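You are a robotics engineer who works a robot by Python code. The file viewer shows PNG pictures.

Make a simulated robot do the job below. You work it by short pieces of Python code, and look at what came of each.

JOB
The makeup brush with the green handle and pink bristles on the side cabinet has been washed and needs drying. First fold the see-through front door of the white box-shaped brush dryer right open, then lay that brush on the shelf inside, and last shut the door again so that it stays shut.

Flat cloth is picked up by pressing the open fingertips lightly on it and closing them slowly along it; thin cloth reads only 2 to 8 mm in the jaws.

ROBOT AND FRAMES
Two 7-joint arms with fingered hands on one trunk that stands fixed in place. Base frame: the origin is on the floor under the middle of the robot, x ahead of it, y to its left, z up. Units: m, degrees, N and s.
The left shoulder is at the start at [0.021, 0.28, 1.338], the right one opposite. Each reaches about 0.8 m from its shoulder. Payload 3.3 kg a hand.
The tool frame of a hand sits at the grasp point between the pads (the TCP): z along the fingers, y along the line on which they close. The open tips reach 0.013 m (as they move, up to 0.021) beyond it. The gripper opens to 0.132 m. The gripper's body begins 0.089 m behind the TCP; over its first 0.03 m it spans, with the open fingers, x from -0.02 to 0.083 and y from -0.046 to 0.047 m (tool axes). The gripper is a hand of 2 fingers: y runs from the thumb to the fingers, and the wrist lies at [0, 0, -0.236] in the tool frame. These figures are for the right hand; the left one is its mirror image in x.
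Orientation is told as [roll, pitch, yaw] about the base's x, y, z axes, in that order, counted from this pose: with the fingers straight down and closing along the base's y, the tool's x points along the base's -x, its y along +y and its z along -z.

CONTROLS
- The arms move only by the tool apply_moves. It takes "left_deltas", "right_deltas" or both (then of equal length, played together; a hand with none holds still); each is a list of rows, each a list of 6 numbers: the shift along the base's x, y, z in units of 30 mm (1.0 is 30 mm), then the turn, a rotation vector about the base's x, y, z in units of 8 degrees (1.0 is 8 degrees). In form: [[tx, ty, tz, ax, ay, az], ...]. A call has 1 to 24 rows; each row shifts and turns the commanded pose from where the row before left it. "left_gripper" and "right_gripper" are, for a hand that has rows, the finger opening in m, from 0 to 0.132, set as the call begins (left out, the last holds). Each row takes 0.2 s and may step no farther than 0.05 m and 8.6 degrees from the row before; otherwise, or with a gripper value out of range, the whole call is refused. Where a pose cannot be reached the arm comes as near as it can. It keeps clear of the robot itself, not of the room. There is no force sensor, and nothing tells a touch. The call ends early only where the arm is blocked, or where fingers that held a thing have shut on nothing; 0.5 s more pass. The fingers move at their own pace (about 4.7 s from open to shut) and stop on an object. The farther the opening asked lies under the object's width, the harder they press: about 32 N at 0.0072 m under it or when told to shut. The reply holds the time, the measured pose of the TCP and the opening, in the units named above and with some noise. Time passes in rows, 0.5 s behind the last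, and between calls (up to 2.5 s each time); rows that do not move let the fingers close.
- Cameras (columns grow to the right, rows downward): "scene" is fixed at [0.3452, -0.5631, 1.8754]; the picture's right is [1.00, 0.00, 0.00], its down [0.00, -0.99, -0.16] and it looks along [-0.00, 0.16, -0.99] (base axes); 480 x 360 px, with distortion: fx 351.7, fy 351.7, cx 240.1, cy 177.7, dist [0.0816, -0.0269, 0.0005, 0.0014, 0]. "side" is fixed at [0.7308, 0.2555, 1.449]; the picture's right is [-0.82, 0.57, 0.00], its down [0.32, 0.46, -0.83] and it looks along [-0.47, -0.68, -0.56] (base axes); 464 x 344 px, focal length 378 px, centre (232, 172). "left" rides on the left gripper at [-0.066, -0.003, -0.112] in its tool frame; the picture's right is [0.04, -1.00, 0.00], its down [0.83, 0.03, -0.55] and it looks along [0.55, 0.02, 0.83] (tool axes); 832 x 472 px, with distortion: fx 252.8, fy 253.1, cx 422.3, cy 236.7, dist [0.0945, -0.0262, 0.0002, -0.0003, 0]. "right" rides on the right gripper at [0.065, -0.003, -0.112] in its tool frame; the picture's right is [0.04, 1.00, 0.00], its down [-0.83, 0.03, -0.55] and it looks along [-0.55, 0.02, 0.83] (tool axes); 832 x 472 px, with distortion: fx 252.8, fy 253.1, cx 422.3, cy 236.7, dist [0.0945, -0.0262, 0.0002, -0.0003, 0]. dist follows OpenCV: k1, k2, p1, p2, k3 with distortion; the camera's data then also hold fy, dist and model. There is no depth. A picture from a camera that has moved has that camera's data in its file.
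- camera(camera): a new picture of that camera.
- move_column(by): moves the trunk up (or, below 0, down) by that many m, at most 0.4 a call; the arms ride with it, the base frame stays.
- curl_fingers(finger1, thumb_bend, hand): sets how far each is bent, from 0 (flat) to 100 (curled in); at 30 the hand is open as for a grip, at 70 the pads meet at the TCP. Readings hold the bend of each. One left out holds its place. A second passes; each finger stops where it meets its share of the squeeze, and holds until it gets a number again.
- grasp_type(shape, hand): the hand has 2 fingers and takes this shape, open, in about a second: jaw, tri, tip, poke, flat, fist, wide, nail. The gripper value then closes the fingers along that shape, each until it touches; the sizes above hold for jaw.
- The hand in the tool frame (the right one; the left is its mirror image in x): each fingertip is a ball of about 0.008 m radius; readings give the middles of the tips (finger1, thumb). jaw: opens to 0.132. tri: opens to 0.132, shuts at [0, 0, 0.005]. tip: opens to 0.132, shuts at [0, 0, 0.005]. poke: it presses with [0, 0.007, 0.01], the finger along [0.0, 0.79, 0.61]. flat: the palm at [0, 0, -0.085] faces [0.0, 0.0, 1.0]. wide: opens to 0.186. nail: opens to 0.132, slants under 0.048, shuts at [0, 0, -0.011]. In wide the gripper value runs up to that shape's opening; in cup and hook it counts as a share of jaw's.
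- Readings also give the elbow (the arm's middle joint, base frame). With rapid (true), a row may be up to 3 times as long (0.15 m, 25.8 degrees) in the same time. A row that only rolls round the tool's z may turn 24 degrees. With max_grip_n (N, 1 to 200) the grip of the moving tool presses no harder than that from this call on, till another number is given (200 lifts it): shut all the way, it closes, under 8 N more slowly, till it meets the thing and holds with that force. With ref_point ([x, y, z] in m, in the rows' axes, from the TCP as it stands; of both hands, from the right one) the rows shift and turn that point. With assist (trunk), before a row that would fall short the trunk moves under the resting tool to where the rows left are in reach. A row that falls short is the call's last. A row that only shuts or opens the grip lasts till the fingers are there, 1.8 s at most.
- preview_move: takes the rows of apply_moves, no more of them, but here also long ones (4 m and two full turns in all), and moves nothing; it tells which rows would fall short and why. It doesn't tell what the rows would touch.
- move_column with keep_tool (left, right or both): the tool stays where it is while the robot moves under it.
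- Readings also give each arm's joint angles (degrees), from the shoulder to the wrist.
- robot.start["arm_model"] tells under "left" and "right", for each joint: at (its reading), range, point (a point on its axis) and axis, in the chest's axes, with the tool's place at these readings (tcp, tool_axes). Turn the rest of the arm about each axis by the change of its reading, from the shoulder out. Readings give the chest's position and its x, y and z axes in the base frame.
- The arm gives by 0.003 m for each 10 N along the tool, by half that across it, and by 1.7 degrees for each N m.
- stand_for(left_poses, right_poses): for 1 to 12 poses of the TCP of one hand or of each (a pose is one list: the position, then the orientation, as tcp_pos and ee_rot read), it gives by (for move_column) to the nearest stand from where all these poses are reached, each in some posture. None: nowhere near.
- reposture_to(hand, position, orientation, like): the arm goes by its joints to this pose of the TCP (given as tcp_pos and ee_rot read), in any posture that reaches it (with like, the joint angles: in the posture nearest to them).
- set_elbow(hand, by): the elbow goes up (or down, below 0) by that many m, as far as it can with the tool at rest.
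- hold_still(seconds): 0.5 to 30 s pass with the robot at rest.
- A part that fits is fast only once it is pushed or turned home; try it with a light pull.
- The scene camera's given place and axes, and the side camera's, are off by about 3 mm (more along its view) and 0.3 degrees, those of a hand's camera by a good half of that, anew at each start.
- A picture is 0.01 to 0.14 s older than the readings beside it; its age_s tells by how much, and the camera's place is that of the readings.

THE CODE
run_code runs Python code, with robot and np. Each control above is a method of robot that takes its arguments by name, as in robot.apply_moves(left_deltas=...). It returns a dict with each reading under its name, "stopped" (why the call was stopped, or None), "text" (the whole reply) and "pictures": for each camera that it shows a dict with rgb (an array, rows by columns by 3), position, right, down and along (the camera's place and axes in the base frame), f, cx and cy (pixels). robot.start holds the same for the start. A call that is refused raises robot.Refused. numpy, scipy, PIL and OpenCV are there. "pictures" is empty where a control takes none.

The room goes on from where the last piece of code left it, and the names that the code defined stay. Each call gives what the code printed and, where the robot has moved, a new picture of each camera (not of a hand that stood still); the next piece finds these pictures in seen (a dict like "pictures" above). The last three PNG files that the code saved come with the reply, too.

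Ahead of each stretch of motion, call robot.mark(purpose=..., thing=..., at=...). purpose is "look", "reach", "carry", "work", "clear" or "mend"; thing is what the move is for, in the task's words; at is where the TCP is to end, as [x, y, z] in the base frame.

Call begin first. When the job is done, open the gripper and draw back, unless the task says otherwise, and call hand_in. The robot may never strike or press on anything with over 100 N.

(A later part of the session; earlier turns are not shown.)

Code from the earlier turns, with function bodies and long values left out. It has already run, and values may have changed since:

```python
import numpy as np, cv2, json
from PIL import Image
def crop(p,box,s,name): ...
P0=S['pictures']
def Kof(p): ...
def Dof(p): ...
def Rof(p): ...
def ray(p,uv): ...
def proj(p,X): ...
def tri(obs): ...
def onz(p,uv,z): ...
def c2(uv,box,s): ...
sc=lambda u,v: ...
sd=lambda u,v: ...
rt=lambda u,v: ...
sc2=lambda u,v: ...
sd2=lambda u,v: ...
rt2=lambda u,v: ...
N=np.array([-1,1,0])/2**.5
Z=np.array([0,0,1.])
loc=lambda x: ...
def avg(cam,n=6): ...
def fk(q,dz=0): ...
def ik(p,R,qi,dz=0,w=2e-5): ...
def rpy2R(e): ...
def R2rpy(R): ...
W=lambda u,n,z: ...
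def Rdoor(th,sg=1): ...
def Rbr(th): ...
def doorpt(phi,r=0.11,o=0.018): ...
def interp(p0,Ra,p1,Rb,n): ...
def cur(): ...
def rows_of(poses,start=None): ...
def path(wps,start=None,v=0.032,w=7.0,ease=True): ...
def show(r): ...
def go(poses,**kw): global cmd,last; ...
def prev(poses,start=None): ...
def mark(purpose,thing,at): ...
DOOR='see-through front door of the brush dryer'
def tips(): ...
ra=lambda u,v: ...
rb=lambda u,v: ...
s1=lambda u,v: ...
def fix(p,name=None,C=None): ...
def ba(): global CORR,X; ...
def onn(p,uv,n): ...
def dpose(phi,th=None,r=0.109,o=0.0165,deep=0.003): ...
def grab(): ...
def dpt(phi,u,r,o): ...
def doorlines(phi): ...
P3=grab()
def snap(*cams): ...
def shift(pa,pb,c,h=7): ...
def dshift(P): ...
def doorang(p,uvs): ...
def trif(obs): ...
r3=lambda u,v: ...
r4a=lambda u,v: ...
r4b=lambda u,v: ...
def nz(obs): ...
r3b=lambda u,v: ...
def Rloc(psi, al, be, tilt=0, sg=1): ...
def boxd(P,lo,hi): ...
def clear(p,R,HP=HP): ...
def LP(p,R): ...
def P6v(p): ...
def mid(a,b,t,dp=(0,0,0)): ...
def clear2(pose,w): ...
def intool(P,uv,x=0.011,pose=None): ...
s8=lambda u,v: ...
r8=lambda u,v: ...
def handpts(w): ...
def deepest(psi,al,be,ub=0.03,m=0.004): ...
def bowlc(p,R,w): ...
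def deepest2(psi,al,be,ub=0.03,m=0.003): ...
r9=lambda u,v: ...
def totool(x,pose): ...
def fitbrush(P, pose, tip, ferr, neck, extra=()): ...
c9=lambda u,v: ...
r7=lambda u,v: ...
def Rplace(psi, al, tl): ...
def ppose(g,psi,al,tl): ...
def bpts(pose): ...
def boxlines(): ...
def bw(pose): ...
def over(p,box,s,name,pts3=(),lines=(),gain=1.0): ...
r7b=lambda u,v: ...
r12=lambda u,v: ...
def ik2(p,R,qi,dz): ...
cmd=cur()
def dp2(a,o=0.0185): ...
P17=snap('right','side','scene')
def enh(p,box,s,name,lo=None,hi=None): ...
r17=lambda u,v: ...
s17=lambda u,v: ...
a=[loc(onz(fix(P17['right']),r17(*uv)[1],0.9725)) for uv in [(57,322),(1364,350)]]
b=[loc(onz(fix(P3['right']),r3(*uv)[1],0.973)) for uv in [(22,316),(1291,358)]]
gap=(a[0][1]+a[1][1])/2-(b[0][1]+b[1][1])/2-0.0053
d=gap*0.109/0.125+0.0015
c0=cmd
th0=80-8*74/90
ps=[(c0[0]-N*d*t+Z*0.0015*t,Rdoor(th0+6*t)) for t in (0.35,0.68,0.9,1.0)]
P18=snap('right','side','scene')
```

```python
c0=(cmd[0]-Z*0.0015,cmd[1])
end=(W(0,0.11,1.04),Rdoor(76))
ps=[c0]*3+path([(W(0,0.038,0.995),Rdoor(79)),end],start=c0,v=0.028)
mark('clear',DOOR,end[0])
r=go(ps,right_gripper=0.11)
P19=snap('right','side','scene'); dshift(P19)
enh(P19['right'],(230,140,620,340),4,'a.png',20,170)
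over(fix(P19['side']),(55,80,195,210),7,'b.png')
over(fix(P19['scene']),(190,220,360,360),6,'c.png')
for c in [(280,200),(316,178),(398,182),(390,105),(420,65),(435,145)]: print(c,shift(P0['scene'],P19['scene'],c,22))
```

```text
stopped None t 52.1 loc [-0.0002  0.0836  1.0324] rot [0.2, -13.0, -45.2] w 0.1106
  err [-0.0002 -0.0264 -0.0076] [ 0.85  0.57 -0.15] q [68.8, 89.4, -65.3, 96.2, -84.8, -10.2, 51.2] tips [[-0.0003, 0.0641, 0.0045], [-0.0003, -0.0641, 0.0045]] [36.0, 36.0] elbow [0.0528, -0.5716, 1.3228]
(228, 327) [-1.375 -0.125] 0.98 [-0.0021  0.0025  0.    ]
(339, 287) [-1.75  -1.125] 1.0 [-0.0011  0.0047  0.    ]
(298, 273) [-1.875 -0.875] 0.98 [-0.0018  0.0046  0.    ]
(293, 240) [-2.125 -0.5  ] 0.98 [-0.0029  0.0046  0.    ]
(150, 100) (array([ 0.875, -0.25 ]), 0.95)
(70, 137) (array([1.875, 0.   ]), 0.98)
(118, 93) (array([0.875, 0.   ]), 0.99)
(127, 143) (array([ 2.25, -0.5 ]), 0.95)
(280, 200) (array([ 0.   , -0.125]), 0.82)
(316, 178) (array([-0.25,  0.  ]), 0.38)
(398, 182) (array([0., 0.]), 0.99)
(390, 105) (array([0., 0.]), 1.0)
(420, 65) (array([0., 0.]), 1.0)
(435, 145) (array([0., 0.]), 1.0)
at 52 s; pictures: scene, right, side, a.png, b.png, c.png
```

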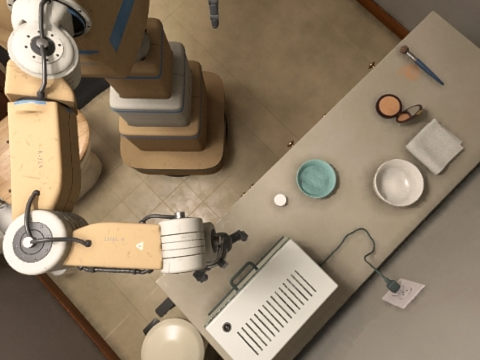

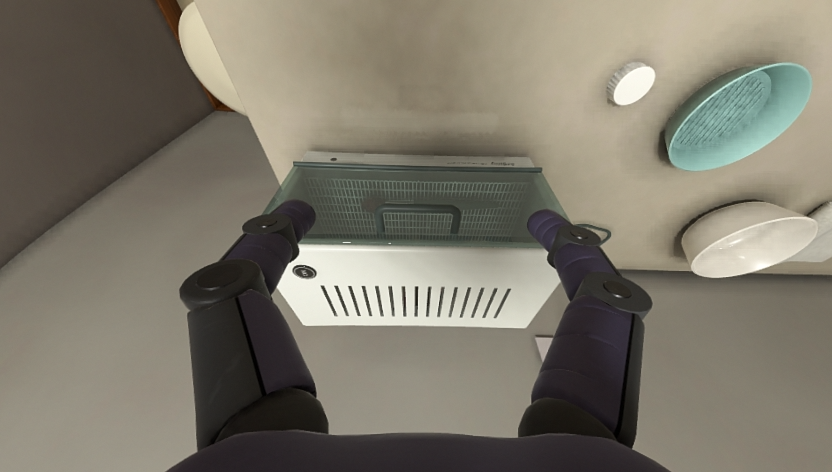

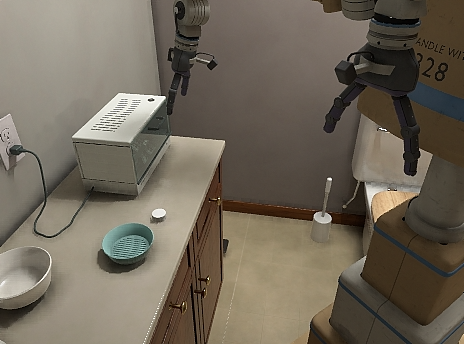

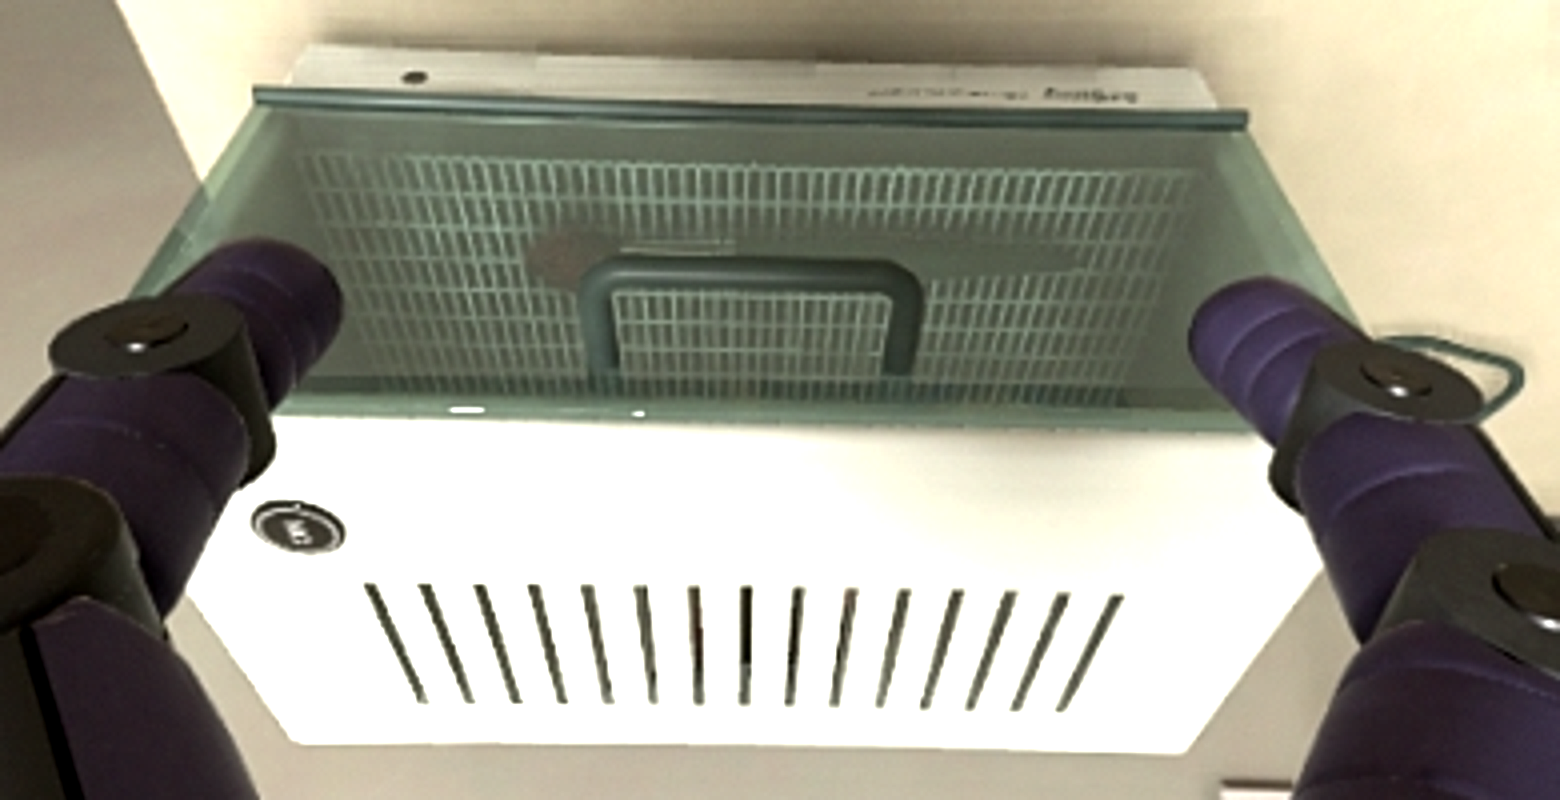

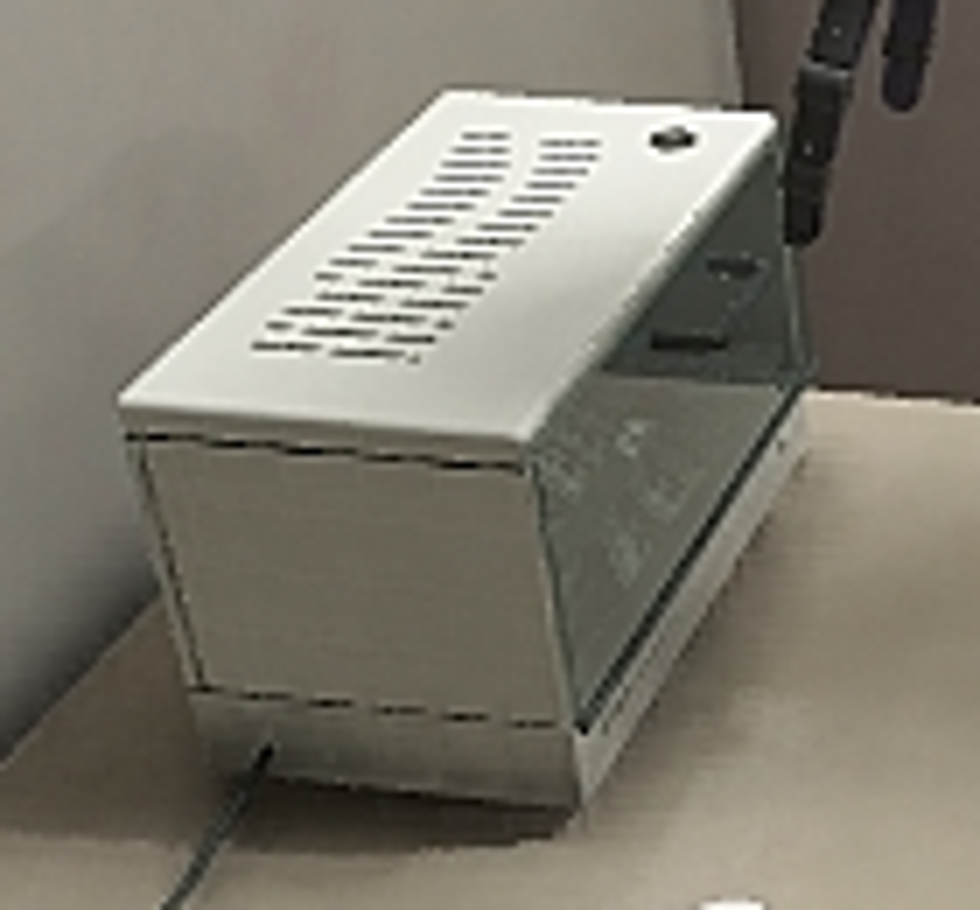

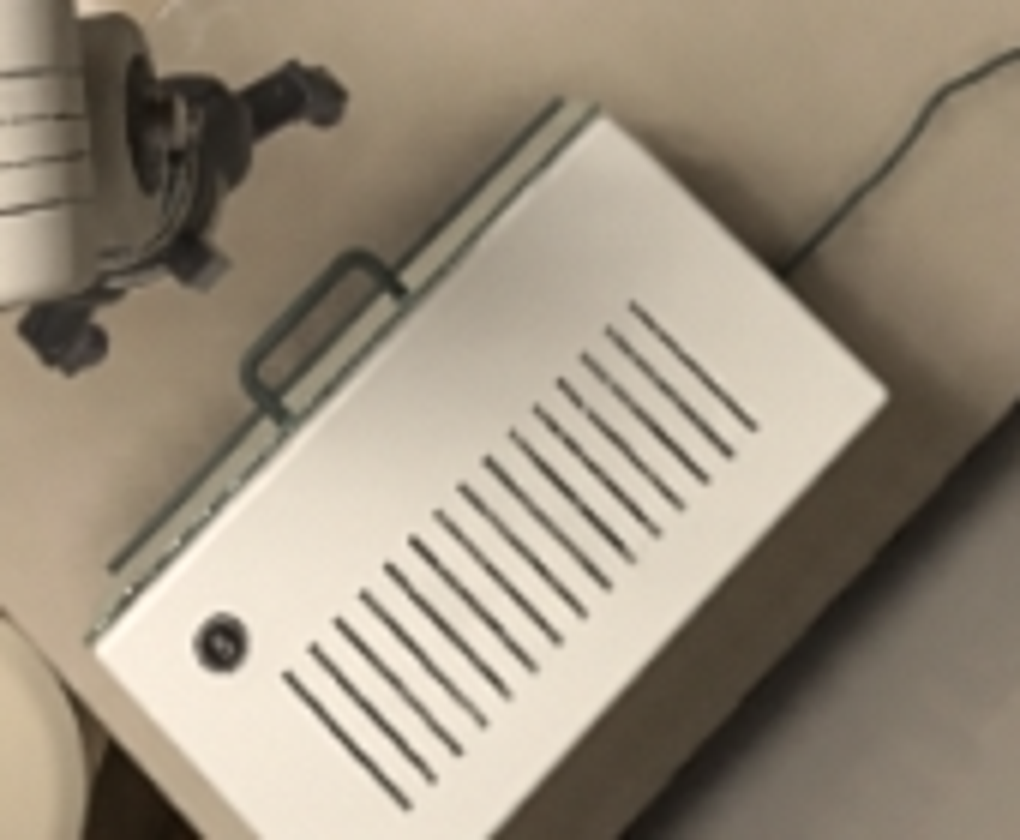

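```python
print([l for l in r['text'].split('\n') if not l.startswith(('left','right_','chest'))])
cmd=cur()
end=(W(0.02,0.105,1.07),cmd[1])
ps=path([end],v=0.028)
t=robot.preview_move(right_deltas=rows_of(ps))['text']; print(t)
if t.startswith('every row'):
    mark('clear',DOOR,end[0]); r=go(ps)
else:
    r=robot.hold_still(seconds=1.0)
P20=snap('right','side','scene')
for c in [(249,263),(231,282),(228,327)]: print(c,shift(P19['scene'],P20['scene'],c,4),shift(P20['scene'],P0['scene'],c,4))
```

```text
['clock: 52.1', 'right hand out of reach, approached as far as the arm can: row 9 (row 9: joint 5 at its end (1 is at the shoulder); short by 0.018 m and 1.0 degrees)', "right joints allow a turn about the tool's z of: [120.0, -220.0]", 'trunk travel left (down, up): [-0.604, 0.157]']
right hand would fall short: row 1, 2, 3, 4 (row 1: joint 5 at its end (1 is at the shoulder); short by 0.009 m and 0.0 degrees; another posture of the arm reaches the last pose; with assist the robot looks for a place from which the rows are in reach)
right fingertips at the last pose, as now bent (base frame): [[0.35, -0.543, 1.064], [0.259, -0.633, 1.064]]
(249, 263) (array([0., 0.]), 1.0) (array([2.  , 0.25]), 0.97)
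(231, 282) (array([0., 0.]), 1.0) (array([1.625, 0.25 ]), 0.96)
(228, 327) (array([0., 0.]), 0.99) (array([1.5  , 0.125]), 0.98)
at 53 s; pictures: scene, side
```

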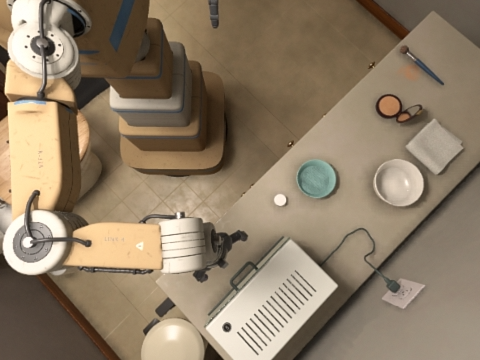

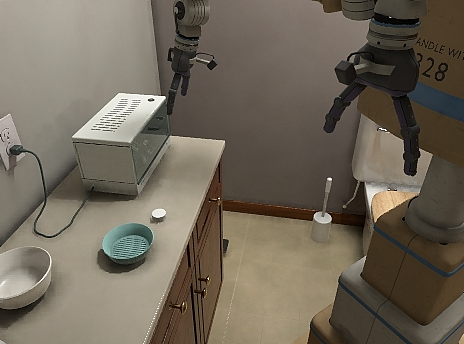

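Request:
hand_in()

```text
Handed in.
```

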